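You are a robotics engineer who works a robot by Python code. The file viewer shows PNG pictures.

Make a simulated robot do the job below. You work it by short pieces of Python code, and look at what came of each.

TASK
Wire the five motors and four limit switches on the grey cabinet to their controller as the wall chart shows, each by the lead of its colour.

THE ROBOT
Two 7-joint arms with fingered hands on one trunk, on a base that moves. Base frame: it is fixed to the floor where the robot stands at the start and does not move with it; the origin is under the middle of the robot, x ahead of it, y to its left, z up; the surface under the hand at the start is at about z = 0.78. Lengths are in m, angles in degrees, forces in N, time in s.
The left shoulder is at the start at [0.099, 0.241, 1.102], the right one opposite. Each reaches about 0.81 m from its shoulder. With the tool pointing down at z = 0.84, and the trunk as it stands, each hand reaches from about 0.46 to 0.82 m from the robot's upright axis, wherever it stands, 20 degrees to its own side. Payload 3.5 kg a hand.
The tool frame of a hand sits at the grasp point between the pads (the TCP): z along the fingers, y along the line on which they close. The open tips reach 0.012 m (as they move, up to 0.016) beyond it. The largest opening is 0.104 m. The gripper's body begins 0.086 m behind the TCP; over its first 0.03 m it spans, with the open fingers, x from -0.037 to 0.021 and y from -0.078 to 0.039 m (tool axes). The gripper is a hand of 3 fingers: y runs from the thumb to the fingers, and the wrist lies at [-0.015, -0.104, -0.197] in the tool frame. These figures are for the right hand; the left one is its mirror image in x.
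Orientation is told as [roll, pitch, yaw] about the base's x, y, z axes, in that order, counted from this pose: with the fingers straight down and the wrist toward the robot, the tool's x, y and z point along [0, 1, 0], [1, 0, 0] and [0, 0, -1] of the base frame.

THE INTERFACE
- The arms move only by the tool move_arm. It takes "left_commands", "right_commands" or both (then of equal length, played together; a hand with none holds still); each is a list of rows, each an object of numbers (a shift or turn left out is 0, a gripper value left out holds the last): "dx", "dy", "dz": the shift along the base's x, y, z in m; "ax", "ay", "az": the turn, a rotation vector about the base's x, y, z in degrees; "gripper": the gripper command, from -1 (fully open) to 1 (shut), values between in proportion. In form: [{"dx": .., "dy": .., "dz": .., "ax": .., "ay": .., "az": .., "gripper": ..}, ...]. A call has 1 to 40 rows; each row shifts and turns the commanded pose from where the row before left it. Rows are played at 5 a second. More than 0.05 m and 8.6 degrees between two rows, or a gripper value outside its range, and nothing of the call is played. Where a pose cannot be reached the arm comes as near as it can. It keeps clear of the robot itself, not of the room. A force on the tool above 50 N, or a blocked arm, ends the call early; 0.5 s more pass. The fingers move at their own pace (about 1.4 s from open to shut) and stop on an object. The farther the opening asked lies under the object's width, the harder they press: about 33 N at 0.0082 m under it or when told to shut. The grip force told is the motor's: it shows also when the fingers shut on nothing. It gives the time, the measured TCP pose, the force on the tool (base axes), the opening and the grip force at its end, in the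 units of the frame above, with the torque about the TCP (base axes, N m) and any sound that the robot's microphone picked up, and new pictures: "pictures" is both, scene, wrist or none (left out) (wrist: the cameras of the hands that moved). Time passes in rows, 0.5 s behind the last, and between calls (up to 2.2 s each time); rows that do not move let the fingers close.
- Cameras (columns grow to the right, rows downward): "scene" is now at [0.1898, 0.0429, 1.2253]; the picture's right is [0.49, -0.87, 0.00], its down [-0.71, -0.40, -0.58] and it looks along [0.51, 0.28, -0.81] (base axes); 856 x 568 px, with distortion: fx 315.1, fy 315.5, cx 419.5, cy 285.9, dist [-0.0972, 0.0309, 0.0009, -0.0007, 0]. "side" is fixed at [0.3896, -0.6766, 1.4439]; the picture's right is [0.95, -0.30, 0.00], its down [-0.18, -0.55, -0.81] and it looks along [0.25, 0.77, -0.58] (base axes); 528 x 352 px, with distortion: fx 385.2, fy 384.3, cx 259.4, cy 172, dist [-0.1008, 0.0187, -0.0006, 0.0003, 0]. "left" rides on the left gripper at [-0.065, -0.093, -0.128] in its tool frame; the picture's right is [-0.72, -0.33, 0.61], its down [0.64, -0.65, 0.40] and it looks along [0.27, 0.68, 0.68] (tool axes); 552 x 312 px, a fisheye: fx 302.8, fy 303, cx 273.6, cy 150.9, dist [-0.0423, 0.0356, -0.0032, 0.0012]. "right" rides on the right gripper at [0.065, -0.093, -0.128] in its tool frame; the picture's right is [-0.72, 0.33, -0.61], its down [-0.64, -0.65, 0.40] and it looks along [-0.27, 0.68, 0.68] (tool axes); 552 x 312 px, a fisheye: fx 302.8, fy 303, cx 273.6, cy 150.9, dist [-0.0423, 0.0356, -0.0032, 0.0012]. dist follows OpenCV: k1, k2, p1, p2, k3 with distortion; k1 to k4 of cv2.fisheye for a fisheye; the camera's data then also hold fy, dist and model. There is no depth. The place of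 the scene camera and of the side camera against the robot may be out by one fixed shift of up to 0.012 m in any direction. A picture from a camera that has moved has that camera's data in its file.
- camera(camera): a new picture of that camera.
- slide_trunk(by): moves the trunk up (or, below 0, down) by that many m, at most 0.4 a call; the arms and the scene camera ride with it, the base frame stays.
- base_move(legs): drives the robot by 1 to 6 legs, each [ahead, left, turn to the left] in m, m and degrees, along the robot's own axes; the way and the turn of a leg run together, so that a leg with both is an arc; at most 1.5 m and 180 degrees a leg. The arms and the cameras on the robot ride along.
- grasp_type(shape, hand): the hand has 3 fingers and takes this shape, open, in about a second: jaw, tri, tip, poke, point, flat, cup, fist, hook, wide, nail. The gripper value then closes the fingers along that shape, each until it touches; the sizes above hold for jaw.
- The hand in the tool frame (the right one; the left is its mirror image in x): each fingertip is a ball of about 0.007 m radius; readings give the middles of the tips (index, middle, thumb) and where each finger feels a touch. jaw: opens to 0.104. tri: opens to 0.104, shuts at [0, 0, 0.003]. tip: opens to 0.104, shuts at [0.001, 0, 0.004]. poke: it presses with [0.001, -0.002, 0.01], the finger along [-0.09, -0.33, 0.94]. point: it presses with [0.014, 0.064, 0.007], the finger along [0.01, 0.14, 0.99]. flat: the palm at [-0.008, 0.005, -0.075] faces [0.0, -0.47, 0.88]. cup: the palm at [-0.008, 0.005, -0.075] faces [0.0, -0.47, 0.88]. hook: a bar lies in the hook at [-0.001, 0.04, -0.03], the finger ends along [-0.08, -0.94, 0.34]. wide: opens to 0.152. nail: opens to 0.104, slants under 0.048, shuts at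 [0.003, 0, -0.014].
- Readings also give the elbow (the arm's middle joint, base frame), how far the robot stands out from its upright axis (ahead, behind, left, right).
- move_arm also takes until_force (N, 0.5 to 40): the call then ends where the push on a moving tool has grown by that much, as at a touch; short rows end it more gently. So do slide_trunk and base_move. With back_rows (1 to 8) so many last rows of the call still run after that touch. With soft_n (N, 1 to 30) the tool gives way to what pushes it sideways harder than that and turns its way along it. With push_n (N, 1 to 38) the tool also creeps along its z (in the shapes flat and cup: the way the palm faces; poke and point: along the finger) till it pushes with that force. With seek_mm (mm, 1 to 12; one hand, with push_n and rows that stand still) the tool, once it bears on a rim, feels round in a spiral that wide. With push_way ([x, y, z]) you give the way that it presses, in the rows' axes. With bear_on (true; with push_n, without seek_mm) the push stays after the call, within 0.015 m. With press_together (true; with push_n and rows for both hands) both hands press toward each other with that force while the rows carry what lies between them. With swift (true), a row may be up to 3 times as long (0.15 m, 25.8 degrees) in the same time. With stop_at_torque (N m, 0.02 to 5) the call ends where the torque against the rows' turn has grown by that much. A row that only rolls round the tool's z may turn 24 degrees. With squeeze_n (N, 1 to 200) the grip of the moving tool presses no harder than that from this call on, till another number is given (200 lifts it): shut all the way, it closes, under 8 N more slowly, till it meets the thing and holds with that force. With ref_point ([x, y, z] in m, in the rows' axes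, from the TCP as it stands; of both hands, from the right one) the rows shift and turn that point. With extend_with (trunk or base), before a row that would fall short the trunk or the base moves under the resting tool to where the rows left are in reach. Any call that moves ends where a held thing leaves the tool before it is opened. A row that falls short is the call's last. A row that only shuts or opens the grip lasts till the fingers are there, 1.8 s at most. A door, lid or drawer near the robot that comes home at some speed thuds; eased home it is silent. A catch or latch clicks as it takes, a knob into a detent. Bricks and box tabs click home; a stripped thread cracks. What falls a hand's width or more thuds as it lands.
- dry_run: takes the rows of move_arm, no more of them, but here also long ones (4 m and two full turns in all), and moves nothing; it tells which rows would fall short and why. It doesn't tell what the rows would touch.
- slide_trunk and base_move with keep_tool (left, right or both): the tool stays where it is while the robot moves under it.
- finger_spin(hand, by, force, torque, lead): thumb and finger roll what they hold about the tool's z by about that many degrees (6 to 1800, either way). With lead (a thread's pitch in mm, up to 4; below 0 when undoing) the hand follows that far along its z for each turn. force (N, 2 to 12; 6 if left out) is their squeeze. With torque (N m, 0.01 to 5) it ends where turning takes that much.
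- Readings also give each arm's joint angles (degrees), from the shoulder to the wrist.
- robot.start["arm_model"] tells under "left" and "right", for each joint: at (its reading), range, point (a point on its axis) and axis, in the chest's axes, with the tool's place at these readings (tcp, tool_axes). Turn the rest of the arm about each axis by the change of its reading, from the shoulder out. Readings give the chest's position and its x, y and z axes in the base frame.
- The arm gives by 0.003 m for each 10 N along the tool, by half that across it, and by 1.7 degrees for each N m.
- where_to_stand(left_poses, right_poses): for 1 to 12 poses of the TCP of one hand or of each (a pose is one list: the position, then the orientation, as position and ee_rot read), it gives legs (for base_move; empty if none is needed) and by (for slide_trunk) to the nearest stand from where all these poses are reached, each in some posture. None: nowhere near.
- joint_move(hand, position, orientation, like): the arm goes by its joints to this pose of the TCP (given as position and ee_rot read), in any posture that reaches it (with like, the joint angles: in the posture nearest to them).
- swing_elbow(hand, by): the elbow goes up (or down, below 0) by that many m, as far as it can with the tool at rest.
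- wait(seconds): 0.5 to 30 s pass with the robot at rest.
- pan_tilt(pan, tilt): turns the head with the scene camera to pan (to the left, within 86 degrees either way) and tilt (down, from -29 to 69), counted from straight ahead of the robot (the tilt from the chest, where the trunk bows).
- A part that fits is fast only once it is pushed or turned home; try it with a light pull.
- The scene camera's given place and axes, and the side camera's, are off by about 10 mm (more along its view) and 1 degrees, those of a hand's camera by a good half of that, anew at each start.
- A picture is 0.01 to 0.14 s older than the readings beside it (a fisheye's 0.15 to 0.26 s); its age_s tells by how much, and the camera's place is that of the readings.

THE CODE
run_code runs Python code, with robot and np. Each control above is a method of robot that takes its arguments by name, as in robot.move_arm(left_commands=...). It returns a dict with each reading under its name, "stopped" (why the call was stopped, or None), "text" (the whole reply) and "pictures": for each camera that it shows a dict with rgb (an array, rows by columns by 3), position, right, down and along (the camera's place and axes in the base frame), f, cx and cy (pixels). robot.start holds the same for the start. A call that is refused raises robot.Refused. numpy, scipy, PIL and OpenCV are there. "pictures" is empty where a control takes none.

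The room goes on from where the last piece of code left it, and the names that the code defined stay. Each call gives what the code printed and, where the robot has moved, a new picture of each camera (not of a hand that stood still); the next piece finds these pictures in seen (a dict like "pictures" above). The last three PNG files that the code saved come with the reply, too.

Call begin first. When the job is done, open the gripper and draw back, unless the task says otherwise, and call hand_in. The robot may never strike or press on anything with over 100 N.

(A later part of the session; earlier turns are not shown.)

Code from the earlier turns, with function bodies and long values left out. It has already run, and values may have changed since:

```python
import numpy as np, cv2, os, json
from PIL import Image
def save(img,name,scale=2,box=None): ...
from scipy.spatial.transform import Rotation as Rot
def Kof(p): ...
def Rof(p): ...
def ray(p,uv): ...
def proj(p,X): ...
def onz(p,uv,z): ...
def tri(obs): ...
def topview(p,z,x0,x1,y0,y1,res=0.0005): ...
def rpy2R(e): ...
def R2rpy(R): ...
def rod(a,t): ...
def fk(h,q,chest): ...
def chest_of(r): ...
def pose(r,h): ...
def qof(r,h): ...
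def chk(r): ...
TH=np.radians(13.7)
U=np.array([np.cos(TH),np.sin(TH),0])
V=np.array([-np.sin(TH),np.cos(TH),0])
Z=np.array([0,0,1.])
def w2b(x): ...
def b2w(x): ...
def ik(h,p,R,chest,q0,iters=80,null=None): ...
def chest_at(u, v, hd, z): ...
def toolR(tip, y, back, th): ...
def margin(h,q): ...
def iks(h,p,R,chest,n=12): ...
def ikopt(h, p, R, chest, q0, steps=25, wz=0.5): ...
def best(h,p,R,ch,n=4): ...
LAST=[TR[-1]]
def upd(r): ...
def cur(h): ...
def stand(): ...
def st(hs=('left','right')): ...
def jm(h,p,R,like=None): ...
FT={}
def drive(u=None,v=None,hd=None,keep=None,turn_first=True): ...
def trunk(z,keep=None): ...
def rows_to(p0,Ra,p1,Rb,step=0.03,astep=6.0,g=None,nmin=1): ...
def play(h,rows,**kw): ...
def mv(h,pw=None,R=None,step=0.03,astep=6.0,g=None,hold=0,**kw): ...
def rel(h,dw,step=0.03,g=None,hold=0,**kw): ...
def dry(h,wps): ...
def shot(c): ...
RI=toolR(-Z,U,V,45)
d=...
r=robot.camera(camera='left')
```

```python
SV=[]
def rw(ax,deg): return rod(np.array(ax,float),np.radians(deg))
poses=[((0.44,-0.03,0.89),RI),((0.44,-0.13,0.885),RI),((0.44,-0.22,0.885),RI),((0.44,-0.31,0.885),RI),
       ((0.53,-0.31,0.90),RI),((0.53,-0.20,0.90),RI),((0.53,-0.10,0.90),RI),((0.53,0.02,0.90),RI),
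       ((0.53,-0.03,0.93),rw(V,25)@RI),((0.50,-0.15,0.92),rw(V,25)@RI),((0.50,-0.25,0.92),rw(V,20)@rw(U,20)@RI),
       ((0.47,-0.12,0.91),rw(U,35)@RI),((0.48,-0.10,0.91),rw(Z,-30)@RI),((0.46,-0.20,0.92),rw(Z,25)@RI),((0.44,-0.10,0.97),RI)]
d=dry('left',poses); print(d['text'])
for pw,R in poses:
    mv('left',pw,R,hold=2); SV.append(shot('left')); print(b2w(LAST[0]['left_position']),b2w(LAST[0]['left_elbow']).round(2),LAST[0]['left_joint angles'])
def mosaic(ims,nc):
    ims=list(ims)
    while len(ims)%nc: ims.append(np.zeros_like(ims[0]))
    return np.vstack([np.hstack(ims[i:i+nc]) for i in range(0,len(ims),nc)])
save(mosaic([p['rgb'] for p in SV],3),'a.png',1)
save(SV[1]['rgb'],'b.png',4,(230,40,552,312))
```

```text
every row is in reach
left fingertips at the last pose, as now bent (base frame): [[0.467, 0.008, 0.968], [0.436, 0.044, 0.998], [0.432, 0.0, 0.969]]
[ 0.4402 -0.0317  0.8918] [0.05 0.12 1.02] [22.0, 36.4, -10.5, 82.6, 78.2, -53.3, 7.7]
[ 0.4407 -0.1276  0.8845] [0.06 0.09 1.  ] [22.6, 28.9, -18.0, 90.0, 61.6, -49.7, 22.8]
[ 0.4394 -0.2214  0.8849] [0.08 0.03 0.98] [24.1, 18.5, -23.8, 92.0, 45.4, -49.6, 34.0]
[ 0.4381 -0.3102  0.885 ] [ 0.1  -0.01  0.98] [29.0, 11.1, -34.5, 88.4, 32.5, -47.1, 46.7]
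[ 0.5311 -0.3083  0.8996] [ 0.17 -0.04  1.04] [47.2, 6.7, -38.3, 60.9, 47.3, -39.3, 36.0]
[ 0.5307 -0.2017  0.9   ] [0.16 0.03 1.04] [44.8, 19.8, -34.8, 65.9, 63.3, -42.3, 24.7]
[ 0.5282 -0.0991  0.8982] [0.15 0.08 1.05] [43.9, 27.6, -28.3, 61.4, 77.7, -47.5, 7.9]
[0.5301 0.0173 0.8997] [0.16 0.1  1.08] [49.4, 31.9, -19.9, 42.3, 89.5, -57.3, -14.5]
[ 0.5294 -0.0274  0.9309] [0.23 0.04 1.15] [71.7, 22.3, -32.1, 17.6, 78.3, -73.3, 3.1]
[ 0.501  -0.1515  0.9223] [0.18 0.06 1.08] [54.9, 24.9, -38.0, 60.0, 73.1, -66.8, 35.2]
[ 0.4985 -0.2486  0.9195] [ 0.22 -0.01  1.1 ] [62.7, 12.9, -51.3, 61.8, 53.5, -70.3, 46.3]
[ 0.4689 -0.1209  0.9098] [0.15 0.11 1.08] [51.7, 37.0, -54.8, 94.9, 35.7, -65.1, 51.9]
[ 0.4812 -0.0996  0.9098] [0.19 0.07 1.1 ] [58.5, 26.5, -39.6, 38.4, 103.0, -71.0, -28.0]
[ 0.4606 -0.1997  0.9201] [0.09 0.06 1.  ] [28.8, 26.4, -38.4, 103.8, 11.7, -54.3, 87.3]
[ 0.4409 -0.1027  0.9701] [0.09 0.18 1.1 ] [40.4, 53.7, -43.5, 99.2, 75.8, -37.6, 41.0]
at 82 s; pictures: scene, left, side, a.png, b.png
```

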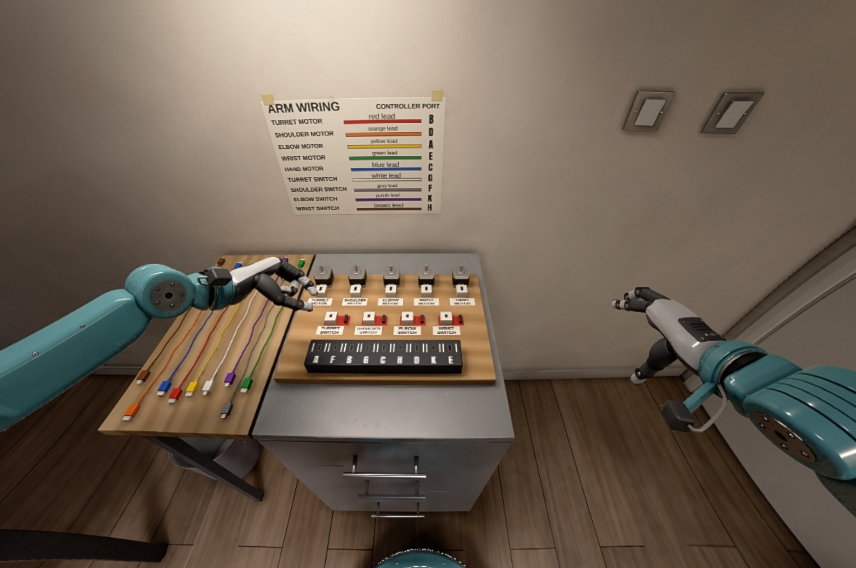

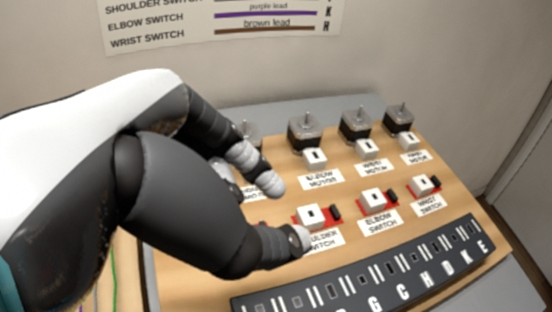

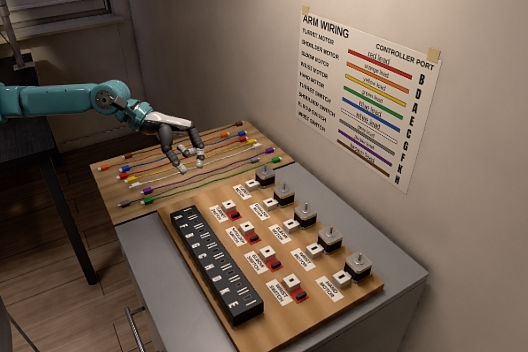

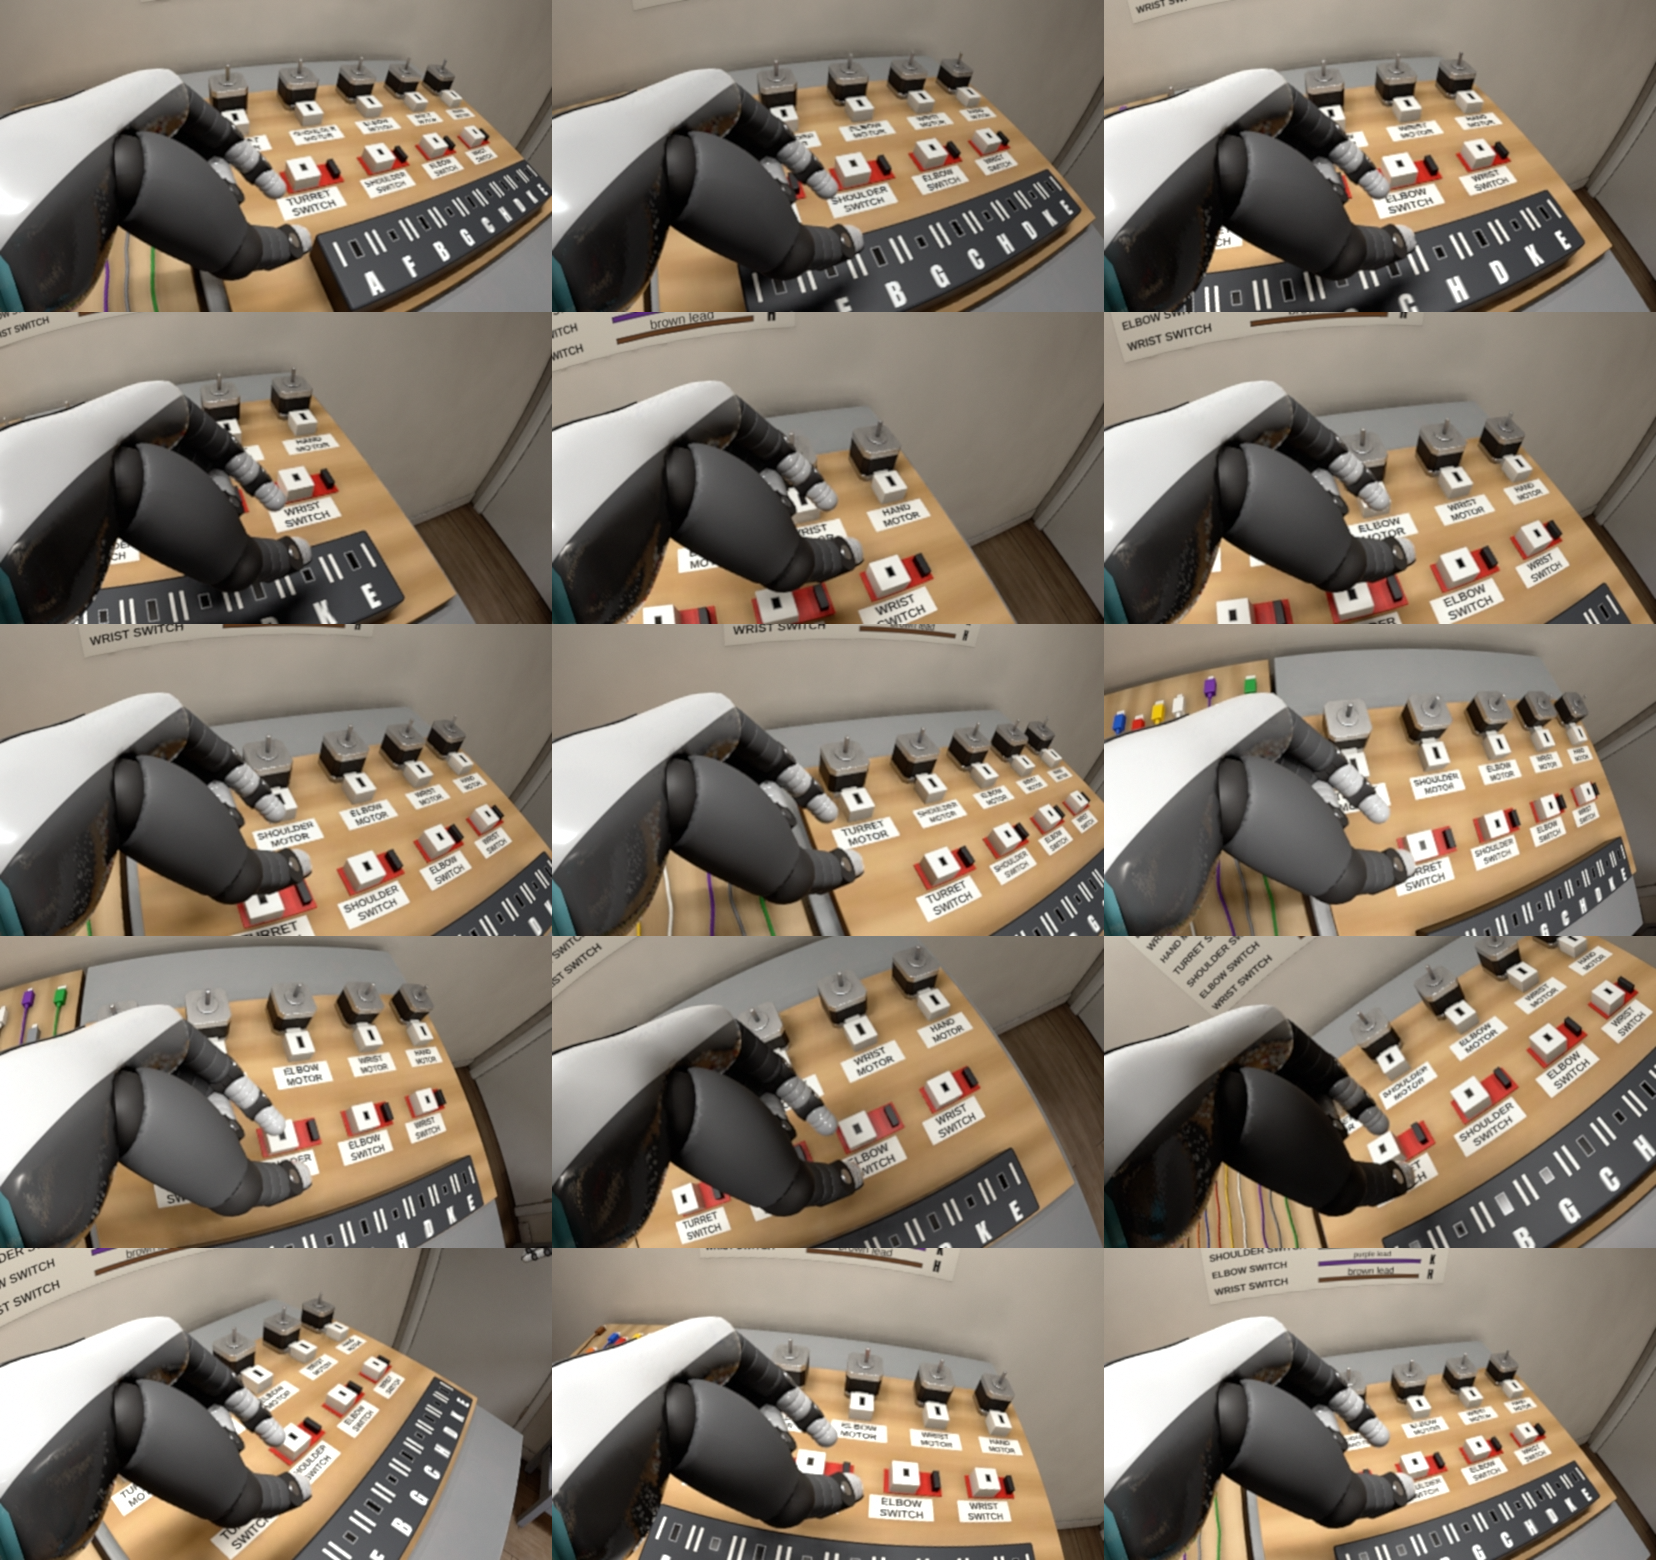

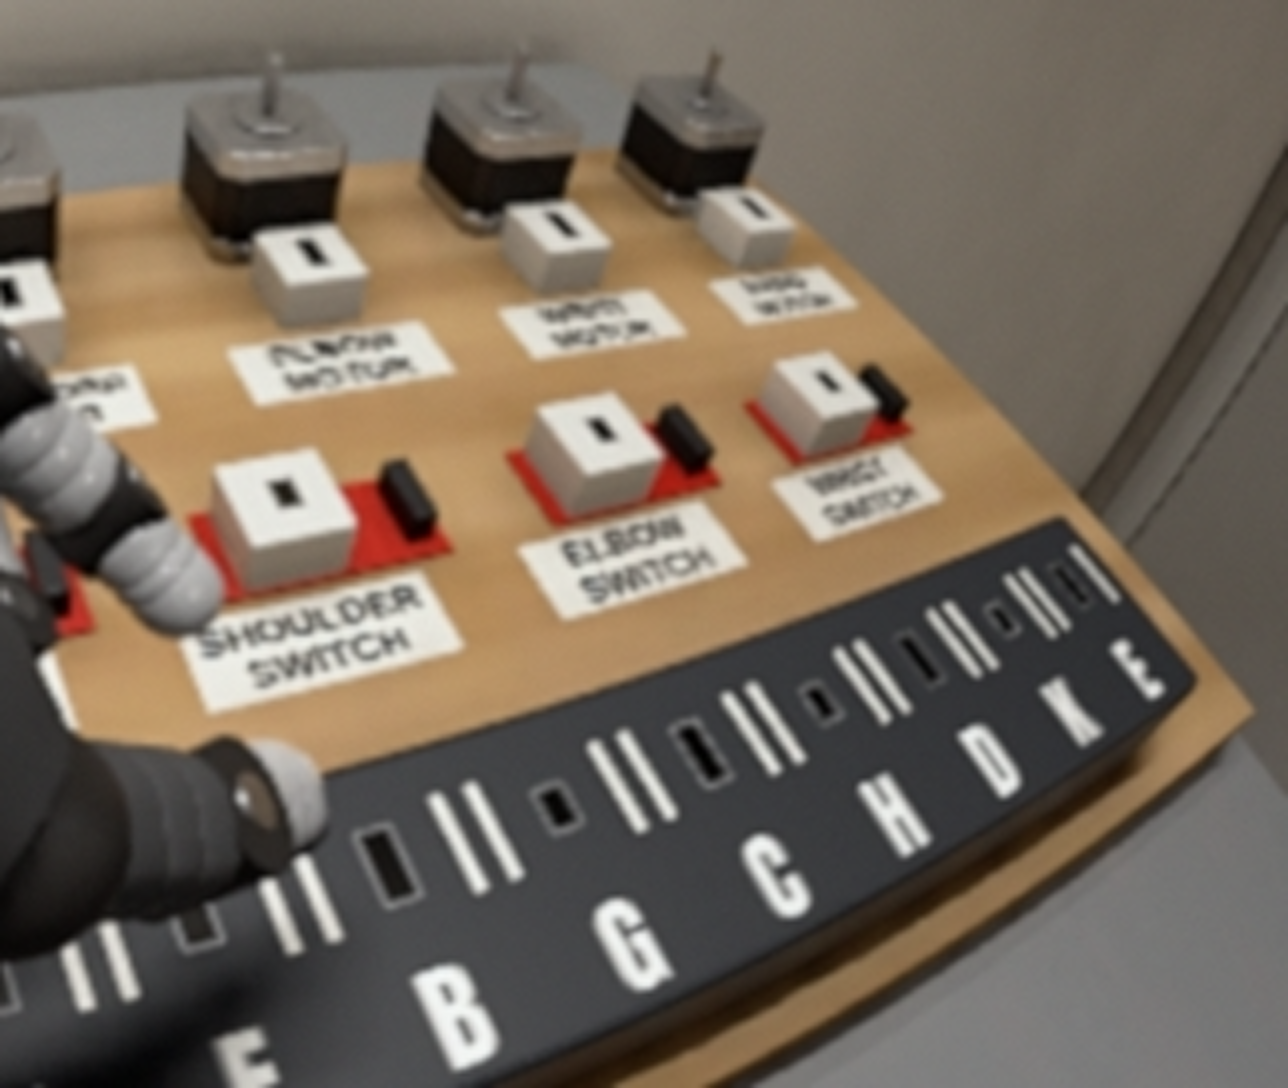

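```python
from scipy.optimize import least_squares
from scipy import ndimage as ndi
MASK=np.zeros((312,552),np.uint8)
cv2.fillPoly(MASK,[np.array([(0,108),(90,82),(150,62),(185,68),(235,115),(265,152),(292,185),(285,205),(262,205),(262,220),(305,218),(318,240),(305,262),(262,275),(235,285),(200,275),(130,240),(112,262),(85,312),(0,312)])],1)
def patch(p,c,hu,hv,res=0.0004,mask=False):
    us=np.arange(hu,-hu-1e-9,-res); vs=np.arange(hv,-hv-1e-9,-res)
    Ug,Vg=np.meshgrid(c[0]+us,c[1]+vs,indexing='ij')
    uv=proj(p,w2b(np.c_[Ug.ravel(),Vg.ravel(),np.full(Ug.size,c[2])])).reshape(Ug.shape+(2,)).astype(np.float32)
    im=cv2.remap(p['rgb'],uv[...,0],uv[...,1],cv2.INTER_CUBIC)
    if mask:
        m=cv2.remap(MASK if p['rgb'].shape[0]==312 and mask!='none' else np.zeros(p['rgb'].shape[:2],np.uint8),uv[...,0],uv[...,1],cv2.INTER_NEAREST,borderValue=1)
        return im,Ug,Vg,m
    return im,Ug,Vg
SOCK={}
for i,n in enumerate('tm sm em wm hm'.split()): SOCK[n]=np.array([0.621,-0.042-0.091*i,0.818])
for i,n in enumerate('ts ss es ws'.split()): SOCK[n]=np.array([0.533,-0.086-0.091*i,0.818])
for i,n in enumerate('AFBGCHDKE'): SOCK[n]=np.array([0.443,-0.089-0.036*i,0.82])
ims=[]
for k in(1,5,9,13):
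    im,_,_=patch(SV[k],(0.54,-0.22,0.818),0.14,0.24,0.0006); im=im.copy()
    for n,c in SOCK.items(): cv2.drawMarker(im,(int((-0.22+0.24-c[1])/0.0006),int((0.54+0.14-c[0])/0.0006)),(0,255,0),cv2.MARKER_CROSS,7,1)
    ims.append(im)
save(mosaic(ims,2),'a.png',1)
```

```text
at 82 s; pictures: a.png
```

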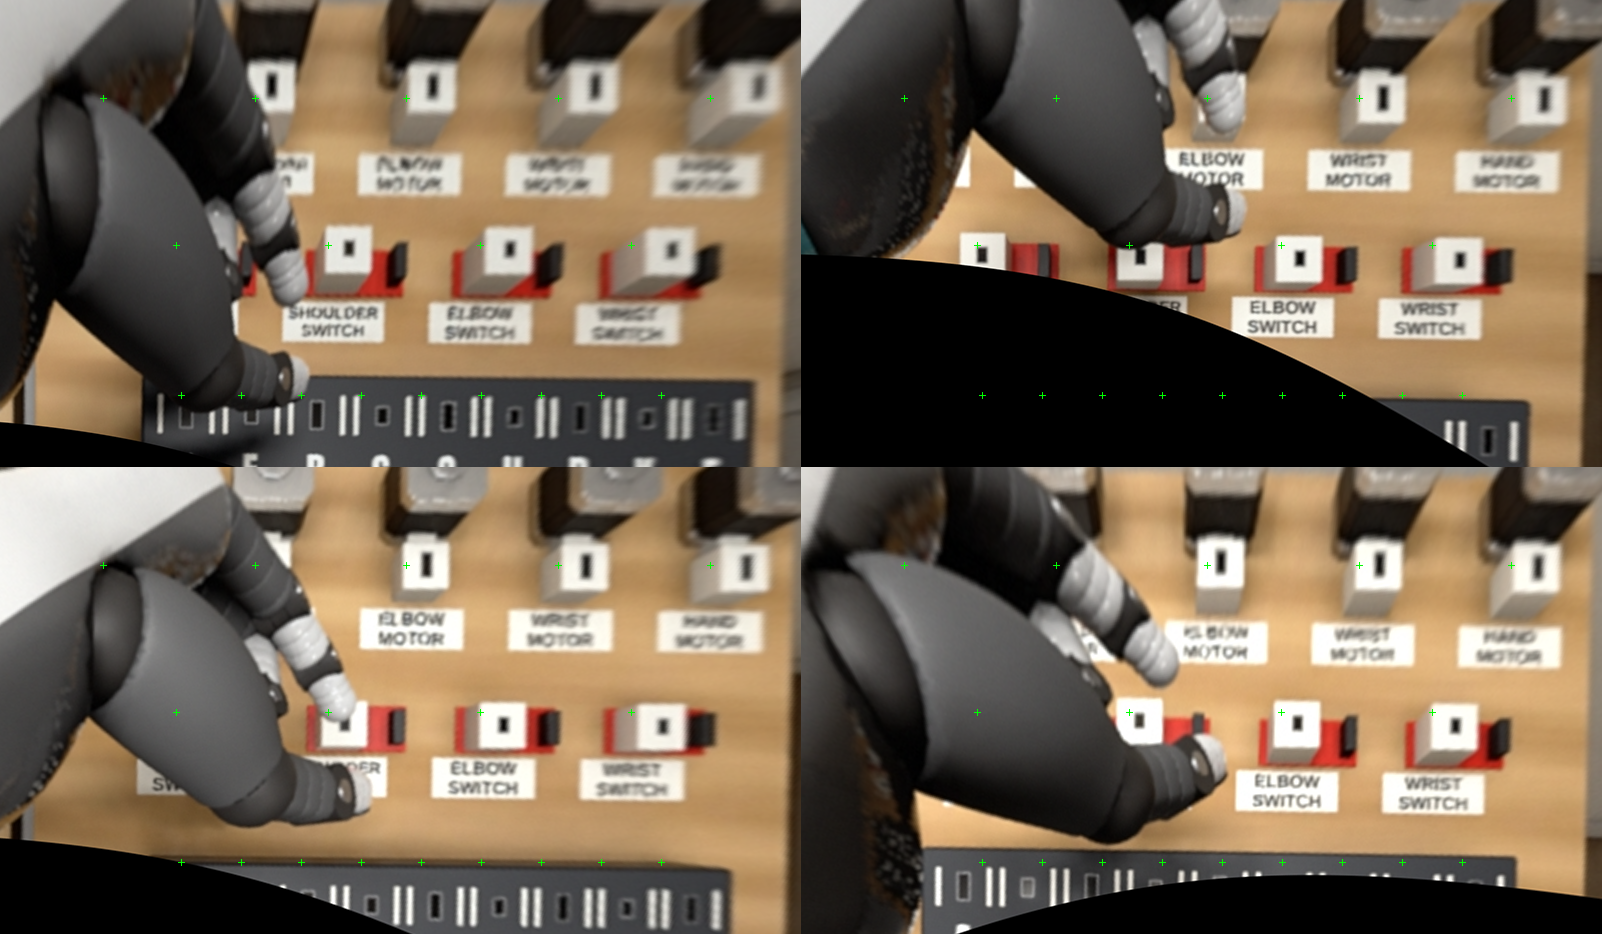

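```python
def px(k,pxy):  # from the mosaic patch back to image pixel
    return proj(SV[k],w2b([0.68-pxy[1]*0.0006,0.02-pxy[0]*0.0006,0.818]))[0]
for n,o in dict(wm=[(1,(595,87)),(5,(1383-801,99)),(9,(586,567-467)),(13,(1379-801,564-467))],es=[(1,(510,249)),(5,(1299-801,258)),(9,(503,724-467)),(13,(1297-801,723-467))],E=[(1,(713,419)),(5,(1487-801,440)),(9,(691,909-467))],B=[(1,(316,416)),(13,(1091-801,888-467))]).items():
    X,res=tri([(SV[k],px(k,a)) for k,a in o]); print(n,b2w(X),res)
```

```text
wm [ 0.6133 -0.3228  0.8275] [array([-0.8,  0.7]), array([ 0.6, -0.6]), array([-0. ,  1.1]), array([ 0.5, -1.1])]
es [ 0.5226 -0.2759  0.8258] [array([-1.2,  0.9]), array([ 1.2, -1. ]), array([-0.1,  1.6]), array([ 0.7, -1.4])]
E [ 0.419  -0.368   0.8418] [array([-0.8,  0.4]), array([ 0.9, -1.6]), array([-0.2,  1. ])]
B [ 0.4199 -0.1588  0.8434] [array([-0.,  0.]), array([-0., -0.])]
at 82 s; pictures: none, as the robot has not moved
```

```python
for i,n in enumerate('tm sm em wm hm'.split()): SOCK[n]=np.array([0.613,-0.3228+0.0885*(3-i),0.8275])
for i,n in enumerate('ts ss es ws'.split()): SOCK[n]=np.array([0.5226,-0.2759+0.0885*(2-i),0.8265])
for i,n in enumerate('AFBGCHDKE'): SOCK[n]=np.array([0.4195,-0.1588+0.0349*(2-i),0.8425])
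RES=0.0004
def templ(n):
    hu,hv=(0.011,0.010) if len(n)==2 else (0.014,0.0172)
    us=np.arange(hu,-hu-1e-9,-RES/4); vs=np.arange(hv,-hv-1e-9,-RES/4); a,b=np.meshgrid(us,vs,indexing='ij')
    big=n in('tm','sm','em','wm','hm','A','B','C','D','E'); sl=0.0068 if big else 0.004
    if len(n)==2: t=np.where((abs(a)<sl)&(abs(b)<0.0027),0.,1.)
    else:
        t=np.full(a.shape,0.25); t[(abs(a)<sl)&(abs(b)<0.0027)]=0.1; t[(abs(a)<0.0105)&(abs(abs(b)-0.0138)<0.0014)]=1
    t=ndi.gaussian_filter(t,6)[::4,::4]
    return t.astype(np.float32),hu,hv
TEM={n:templ(n) for n in SOCK}
def find_sock(p,n,win=0.008,usemask=True):
    t,hu,hv=TEM[n]; c=SOCK[n]
    win=round(win/RES)*RES
    im,Ug,Vg,m=patch(p,c,hu+win,hv+win,RES,mask=True if usemask else 'none')
    g=im.astype(np.float32).mean(2); s=cv2.matchTemplate(g,t,cv2.TM_CCOEFF_NORMED)
    i,j=np.unravel_index(s.argmax(),s.shape)
    if i in(0,s.shape[0]-1) or j in(0,s.shape[1]-1): return None
    if m[i:i+t.shape[0],j:j+t.shape[1]].mean()>0.03: return None
    di=0.5*(s[i-1,j]-s[i+1,j])/(s[i-1,j]-2*s[i,j]+s[i+1,j]); dj=0.5*(s[i,j-1]-s[i,j+1])/(s[i,j-1]-2*s[i,j]+s[i,j+1])
    X=np.array([c[0]+win-(i+di)*RES,c[1]+win-(j+dj)*RES,c[2]])
    return X,proj(p,w2b(X))[0],s[i,j]
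def adj(p,dx,dr,local=True):
    q=dict(p); Rc=Rof(p); Rc=Rot.from_matrix(Rc).as_matrix()
    if local: q['position']=p['position']+Rc@dx; Rn=Rc@Rot.from_rotvec(dr).as_matrix()
    else: q['position']=p['position']+dx; Rn=Rot.from_rotvec(dr).as_matrix()@Rc
    q['right'],q['down'],q['along']=Rn.T; return q
CAL={'left':np.zeros(6),'right':np.zeros(6),'scene':np.zeros(6),'side':np.zeros(6)}
def cal(p,c='left'): return adj(p,CAL[c][:3],CAL[c][3:])
names=list(SOCK)
def detect(views,win):
    obs=[]
    for k,p in enumerate(views):
        for n in names:
            if np.linalg.norm(w2b(SOCK[n])-p['position'])>0.40: continue
            f=find_sock(p,n,win)
            if f and f[2]>0.7: obs.append((k,n,f[1]))
    return obs
def bundle(views,obs):
    nv=len(views); ks=np.array([o[0] for o in obs]); ns=np.array([names.index(o[1]) for o in obs]); uv=np.array([o[2] for o in obs])
    def f(x):
        X=w2b(x[6:60].reshape(-1,3)); out=[]
        for k in range(nv):
            d=x[60+6*k:66+6*k]; p=adj(adj(views[k],x[:3],x[3:6]),d[:3],d[3:],False); s=ks==k
            out.append(((proj(p,X[ns[s]])-uv[s])/0.3).ravel()); out.append(d/np.array([7e-4]*3+[2e-3]*3))
        out.append(x[:6]/np.array([5e-3]*3+[1e-2]*3))
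        return np.concatenate(out)
    x0=np.r_[CAL['left'],np.array([SOCK[n] for n in names]).ravel(),np.zeros(6*nv)]
    return least_squares(f,x0,loss='soft_l1',x_scale=1e-3)
views=[cal(p) for p in SV]
for it,win in enumerate((0.009,0.004,0.003)):
    obs=detect(views,win); sol=bundle(SV,obs); x=sol.x; CAL['left']=x[:6].copy()
    for i,n in enumerate(names): SOCK[n]=x[6+3*i:9+3*i].copy()
    views=[adj(cal(p),x[60+6*k:63+6*k],x[63+6*k:66+6*k],False) for k,p in enumerate(SV)]
    print(len(obs),sol.cost,CAL['left'])
cov=np.linalg.inv(sol.jac.T@sol.jac); sd=np.sqrt(np.diag(cov)); print('sd cal',sd[:6],'sd sock',sd[6:9])
for n in names: print(n,SOCK[n],sum(o[1]==n for o in obs))
print(x[60:].reshape(-1,6)*1000)
print('rms px',np.sqrt(np.mean([(proj(views[k],w2b(SOCK[n]))[0]-uv)**2 for k,n,uv in obs])))
```

```text
106 24.908943631821927 [-0.0014  0.0009  0.0108 -0.0099 -0.0019 -0.0059]
112 26.634118899360942 [-0.0013  0.0008  0.0107 -0.0099 -0.0022 -0.0059]
112 26.643012283945808 [-0.0013  0.0008  0.0107 -0.0099 -0.0022 -0.0059]
Traceback (most recent call last):
  File "code14", line 59, in <module>
    cov=np.linalg.inv(sol.jac.T@sol.jac); sd=np.sqrt(np.diag(cov)); print('sd cal',sd[:6],'sd sock',sd[6:9])
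numpy.linalg.LinAlgError: Singular matrix
at 82 s; pictures: none, as the robot has not moved
```

```python
cov=np.linalg.pinv(sol.jac.T@sol.jac); sd=np.sqrt(np.diag(cov)); print('sd cal',sd[:6],'sd sock',sd[6:15])
for n in names: print(n,SOCK[n],sum(o[1]==n for o in obs))
print((x[60:].reshape(-1,6)*1000).round(1))
print('rms px',np.sqrt(np.mean([(proj(views[k],w2b(SOCK[n]))[0]-uv)**2 for k,n,uv in obs])))
ims=[]
for k in(1,5,9,13):
    im,_,_=patch(views[k],(0.54,-0.22,0.827),0.14,0.24,0.0006); im=im.copy()
    for n,c in SOCK.items():
        c=b2w(onz(views[k],proj(views[k],w2b(c)),0.827))[0]
        cv2.drawMarker(im,(int((-0.22+0.24-c[1])/0.0006+.5),int((0.54+0.14-c[0])/0.0006+.5)),(0,255,0),cv2.MARKER_CROSS,7,1)
    ims.append(im)
save(mosaic(ims,2),'a.png',1)
```

```text
code15:1: RuntimeWarning: invalid value encountered in sqrt
  cov=np.linalg.pinv(sol.jac.T@sol.jac); sd=np.sqrt(np.diag(cov)); print('sd cal',sd[:6],'sd sock',sd[6:15])
sd cal [0.0015 0.0013 0.0014 0.003  0.0026 0.0027] sd sock [0.        nan    nan 0.0012 0.0013 0.0014 0.0012 0.0014 0.0013]
tm [ 1.1592 -0.02    0.6393] 0
sm [ 0.6161 -0.1384  0.8201] 4
em [ 0.6153 -0.2283  0.8206] 8
wm [ 0.6146 -0.3184  0.8209] 8
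hm [ 0.6138 -0.4086  0.8214] 6
ts [ 0.5264 -0.0928  0.8198] 3
ss [ 0.5254 -0.1827  0.8206] 6
es [ 0.5246 -0.2725  0.8209] 13
ws [ 0.524  -0.3627  0.8213] 10
A [ 0.4261 -0.0907  0.8366] 2
F [ 0.4258 -0.1246  0.8366] 2
B [ 0.4255 -0.1588  0.8365] 5
G [ 0.4252 -0.1927  0.8367] 7
C [ 0.4249 -0.2267  0.8368] 8
H [ 0.4247 -0.2606  0.8369] 8
D [ 0.4243 -0.2945  0.8371] 8
K [ 0.4241 -0.3285  0.8372] 8
E [ 0.4238 -0.3624  0.8375] 6
[[-0.9  0.2  0.1 -0.4  0.4  0.3]
 [-0.1  0.1  0.   1.4  1.2  0.8]
 [ 1.1 -0.7 -0.9  1.8  1.3 -0.8]
 [ 0.4 -0.4  0.8 -0.9 -2.6 -0.3]
 [-0.1  0.1  0.   0.1 -0.1 -0.2]
 [-0.8  0.2 -0.6  0.7  1.5 -0.5]
 [-0.5  0.5  0.6 -0.5  0.3 -0.2]
 [ 1.3 -0.4 -0.1 -0.3 -0.7  0.8]
 [ 0.6 -0.8  0.5 -2.1 -1.8  0.3]
 [ 0.2  0.7 -0.1  0.9 -1.   0.1]
 [-0.4 -0.3 -0.6 -0.   2.6 -1. ]
 [-1.5  0.2  0.8 -1.5 -0.8  0.4]
 [ 0.4 -0.4 -0.2 -0.1 -0.4 -0.9]
 [ 1.1  0.  -0.  -0.6 -0.9  0.8]
 [-0.7  1.  -0.1  1.   0.9  1.3]]
rms px 0.07774718085728534
at 82 s; pictures: a.png
```

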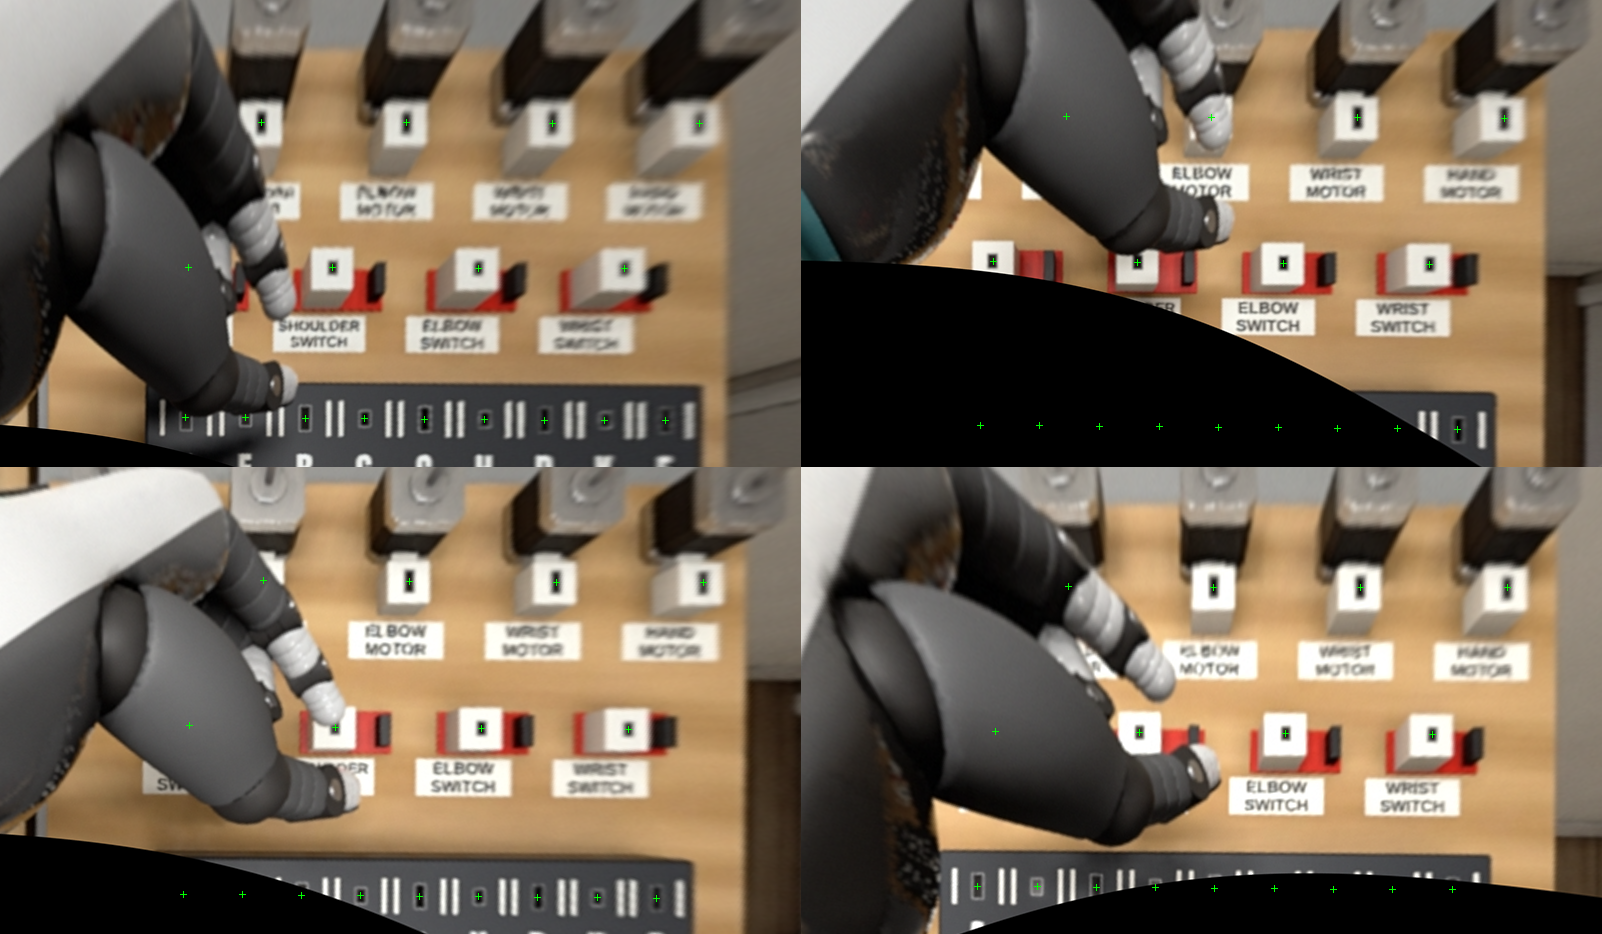

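```python
def layout(a):
    # a: u_port,v_C,z_port,u_sw,v_mid,z_dev,u_mot,yaw
    out={}
    for i,n in enumerate('tm sm em wm hm'.split()): out[n]=np.array([a[6],a[4]+0.09*(2-i),a[5]])
    for i,n in enumerate('ts ss es ws'.split()): out[n]=np.array([a[3],a[4]+0.09*(1.5-i),a[5]])
    for i,n in enumerate('AFBGCHDKE'): out[n]=np.array([a[0],a[1]+0.034*(4-i),a[2]])
    Rz=rod(Z,a[7]); return {n:Rz@c for n,c in out.items()}
SOCK['tm']=np.array([0.6169,-0.0484,0.820])
obs=detect(views,0.003)
ks=np.array([o[0] for o in obs]); ns=np.array([names.index(o[1]) for o in obs]); uv=np.array([o[2] for o in obs])
def f(x):
    L=layout(x[6:14]); X=w2b(np.array([L[n] for n in names])); out=[]
    for k in range(len(SV)):
        d=x[14+6*k:20+6*k]; p=adj(adj(SV[k],x[:3],x[3:6]),d[:3],d[3:],False); s=ks==k
        out.append(((proj(p,X[ns[s]])-uv[s])/0.15).ravel()); out.append(d/np.array([7e-4]*3+[1.7e-3]*3))
    out.append(x[:6]/np.array([5e-3,5e-3,8e-3]+[1e-2]*3)); return np.concatenate(out)
sol=least_squares(f,np.r_[CAL['left'],0.425,-0.225,0.837,0.525,-0.225,0.821,0.615,-0.0085,np.zeros(90)],x_scale=1e-3,loss='soft_l1')
x=sol.x; print(sol.cost,x[:14],np.sqrt(np.diag(np.linalg.inv(sol.jac.T@sol.jac)))[:14])
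CAL['left']=x[:6].copy(); views=[adj(cal(p),x[14+6*k:17+6*k],x[17+6*k:20+6*k],False) for k,p in enumerate(SV)]
TH=TH+x[13]; U=np.array([np.cos(TH),np.sin(TH),0]);V=np.array([-np.sin(TH),np.cos(TH),0]);W=np.array([U,V,Z]).T
SOCK=layout(np.r_[x[6:13],0]); print(np.degrees(TH),SOCK)
RI=toolR(-Z,U,V,45)
PV=[]
for pw,R in [((0.40,0.02,0.93),RI),((0.36,0.13,0.84),RI),((0.33,0.15,0.83),rw(V,20)@RI),((0.33,0.20,0.84),rw(V,10)@rw(U,20)@RI)]:
    mv('left',pw,R,hold=2); PV.append(shot('left')); st(['left'])
save(mosaic([p['rgb'] for p in PV],2),'a.png',1.6)
p=cal(PV[2]); tp,tR=pose(PV[2]['rd'],'left'); im=cv2.resize(p['rgb'],None,fx=4,fy=4,interpolation=cv2.INTER_CUBIC)
for ft in ([0,0.0175,0.003],[0,-0.0175,0.003]):
    c=tp+tR@np.array(ft); a=proj(p,c)[0]; rr=0.007/np.linalg.norm(c-p['position'])*303
    cv2.circle(im,tuple(int(t) for t in (a+0.5)*4),int(rr*4),(0,255,0),1)
Image.fromarray(im[400:,800:]).save('b.png')
```

```text
45.30979355251945 [-0.0007  0.0006  0.0101 -0.0099 -0.0058 -0.0034  0.4267 -0.2228  0.8367  0.5268 -0.2228  0.8209  0.6171 -0.0082] [0.0013 0.0011 0.0011 0.0011 0.0016 0.0016 0.0012 0.0017 0.0012 0.0012 0.0017 0.0012 0.0012 0.002 ]
13.227556316531373 {'tm': array([ 0.6171, -0.0428,  0.8209]), 'sm': array([ 0.6171, -0.1328,  0.8209]), 'em': array([ 0.6171, -0.2228,  0.8209]), 'wm': array([ 0.6171, -0.3128,  0.8209]), 'hm': array([ 0.6171, -0.4028,  0.8209]), 'ts': array([ 0.5268, -0.0878,  0.8209]), 'ss': array([ 0.5268, -0.1778,  0.8209]), 'es': array([ 0.5268, -0.2678,  0.8209]), 'ws': array([ 0.5268, -0.3578,  0.8209]), 'A': array([ 0.4267, -0.0868,  0.8367]), 'F': array([ 0.4267, -0.1208,  0.8367]), 'B': array([ 0.4267, -0.1548,  0.8367]), 'G': array([ 0.4267, -0.1888,  0.8367]), 'C': array([ 0.4267, -0.2228,  0.8367]), 'H': array([ 0.4267, -0.2568,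  0.8367]), 'D': array([ 0.4267, -0.2908,  0.8367]), 'K': array([ 0.4267, -0.3248,  0.8367]), 'E': array([ 0.4267, -0.3588,  0.8367])}
left w [0.3984 0.022  0.93  ] rot [-44.9, 0.2, 13.4] F [ 0.7 -0.1 -0.1] gap 0.0209 grip 0.0 q [24, 65, -32, 91, 108, -36, 5] elb [0.03 0.21 1.12]
stand [-0.0899 -0.2959  0.6724  1.2508] t 83.9
left w [0.3598 0.1292 0.8396] rot [-45.2, 0.1, 13.0] F [-0.2 -0.3 -0.1] gap 0.0209 grip 0.0 q [16, 56, -19, 61, 124, -53, -32] elb [0.01 0.19 1.08]
stand [-0.0899 -0.2959  0.6724  1.2508] t 85.4
left w [0.33  0.152 0.831] rot [-45.0, 19.8, 13.4] F [ 0.3  0.  -0.4] gap 0.0209 grip 0.0 q [27, 59, -33, 54, 117, -63, -15] elb [0.04 0.2  1.1 ]
stand [-0.0899 -0.2959  0.6724  1.2499] t 86.9
left w [0.3309 0.1979 0.8404] rot [-24.8, 10.3, 12.9] F [ 0.1 -0.1  0.5] gap 0.0209 grip 0.0 q [20, 69, -31, 69, 109, -48, -18] elb [0.01 0.22 1.13]
stand [-0.0899 -0.2959  0.6724  1.2498] t 88.3
at 88 s; pictures: scene, left, side, a.png, b.png
```

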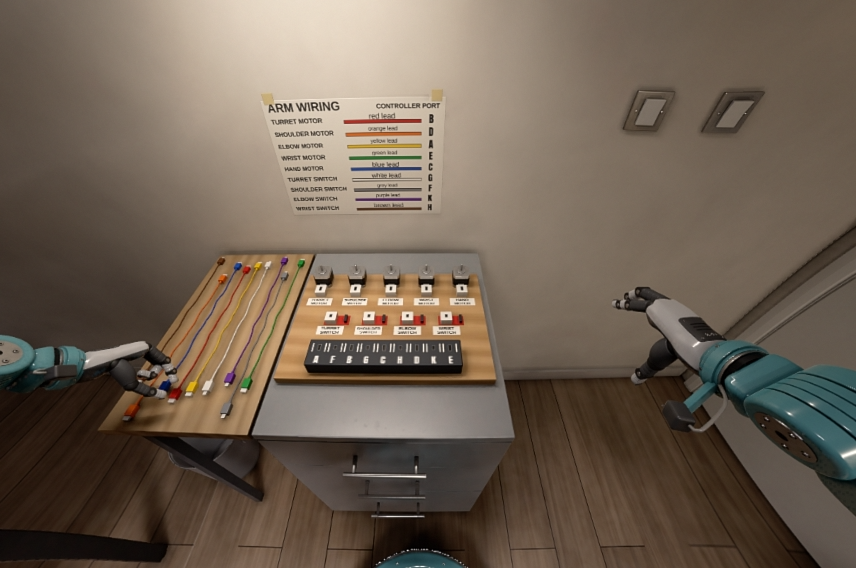

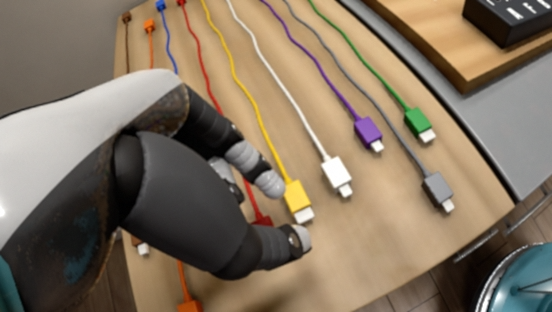

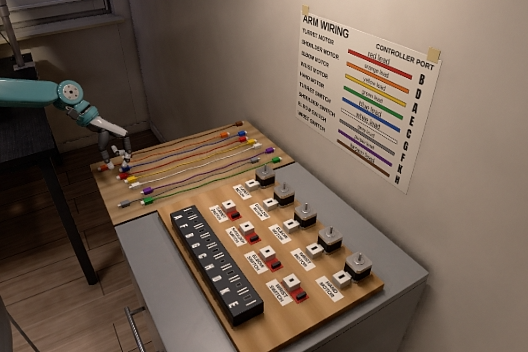

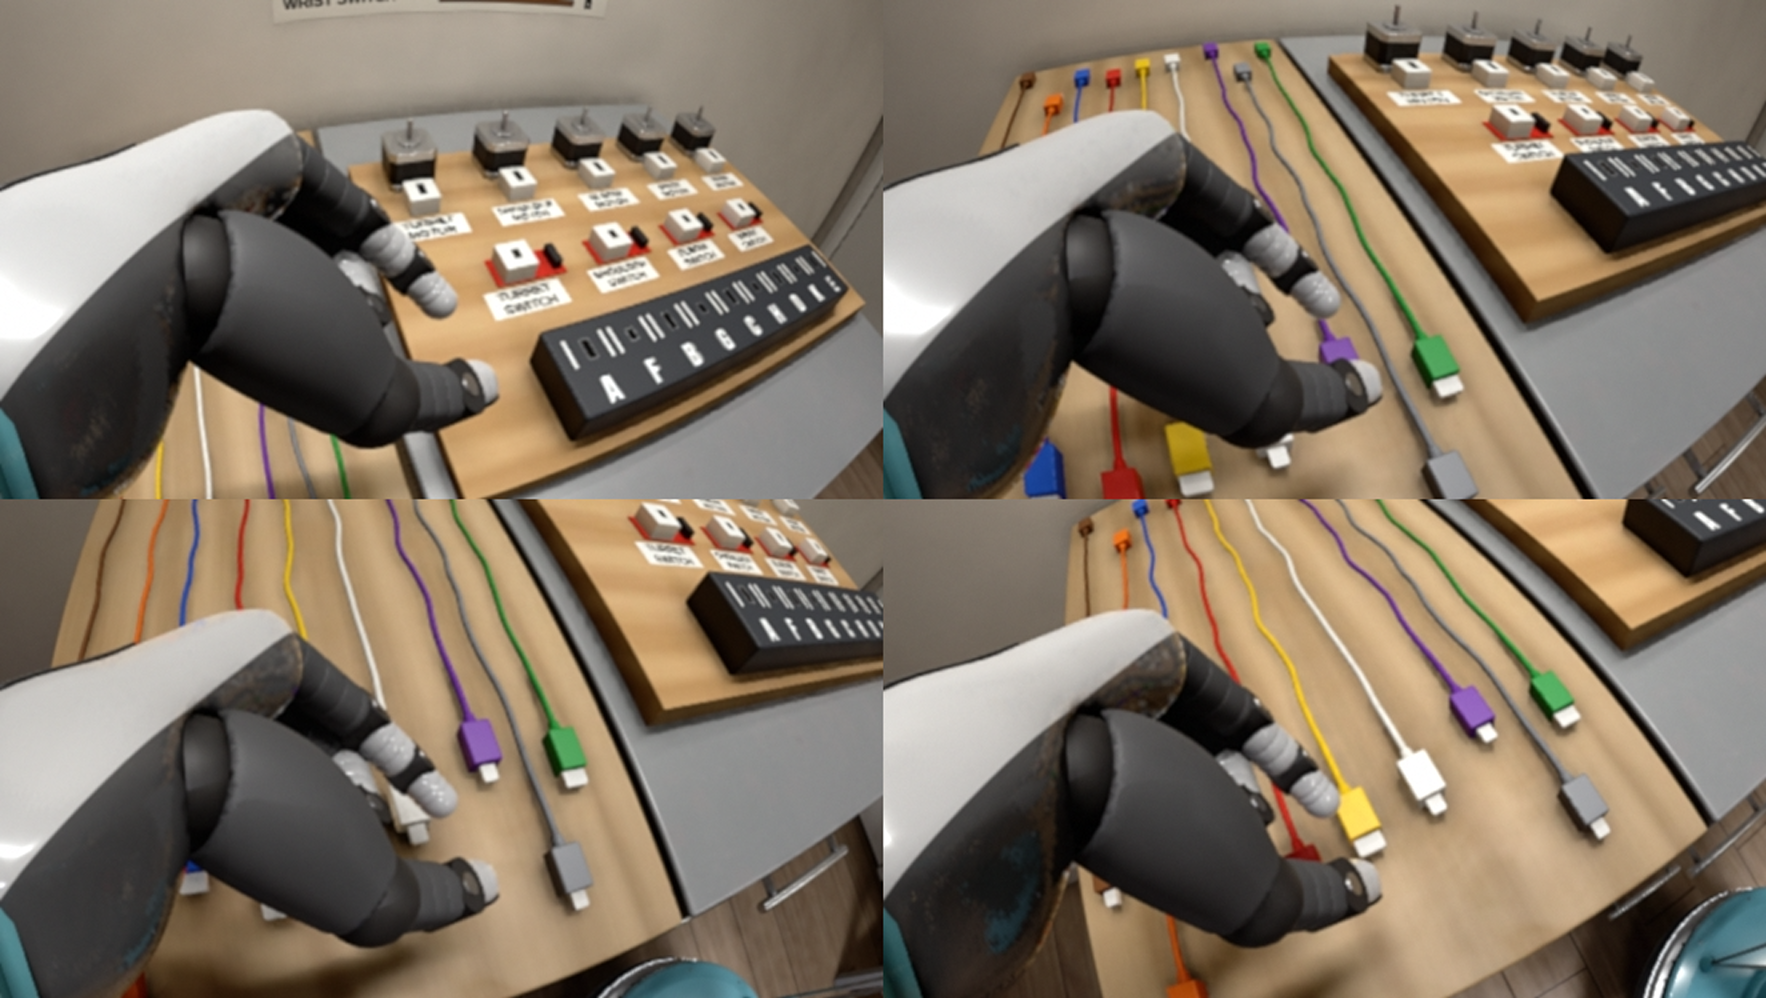

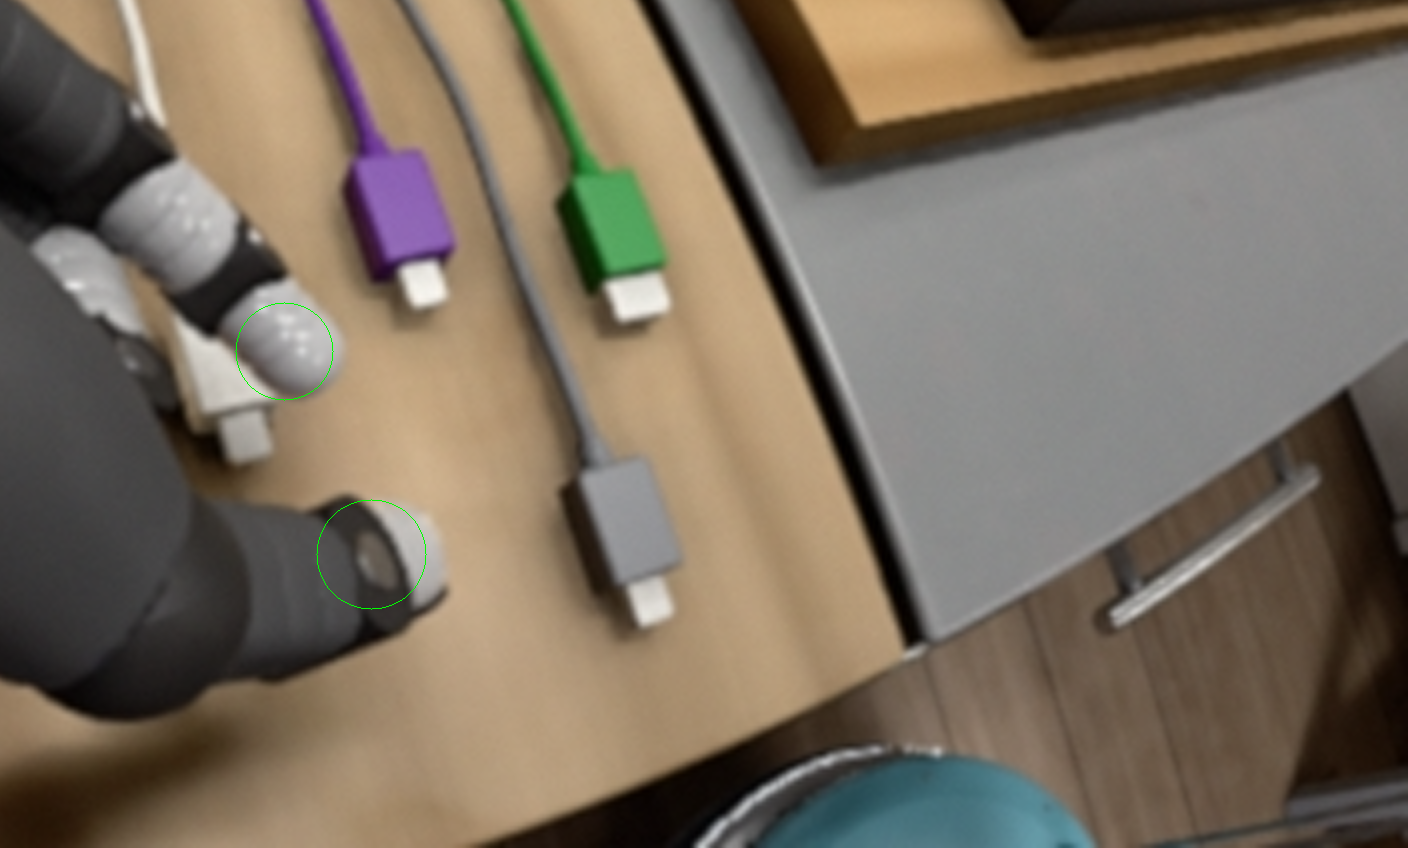

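```python
def crop(p,uv,h=30,s=9,grid=True):
    x0=int(uv[0])-h;y0=int(uv[1])-h
    M=np.array([[s,0,-x0*s],[0,s,-y0*s]],float)
    im=cv2.warpAffine(p['rgb'],M,(2*h*s,2*h*s),flags=cv2.INTER_CUBIC)
    return im,x0,y0
ims=[];org=[]
for c in((0.37,0.07,0.787),(0.312,0.092,0.787)):
    for k in(1,2,3):
        p=cal(PV[k]); im,x0,y0=crop(p,proj(p,w2b(c))[0]); ims.append(im); org.append((x0,y0))
print(org); save(mosaic(ims,3),'a.png',1)
```

```text
[(312, 189), (320, 124), (385, 89), (320, 266), (322, 201), (404, 158)]
at 88 s; pictures: a.png
```

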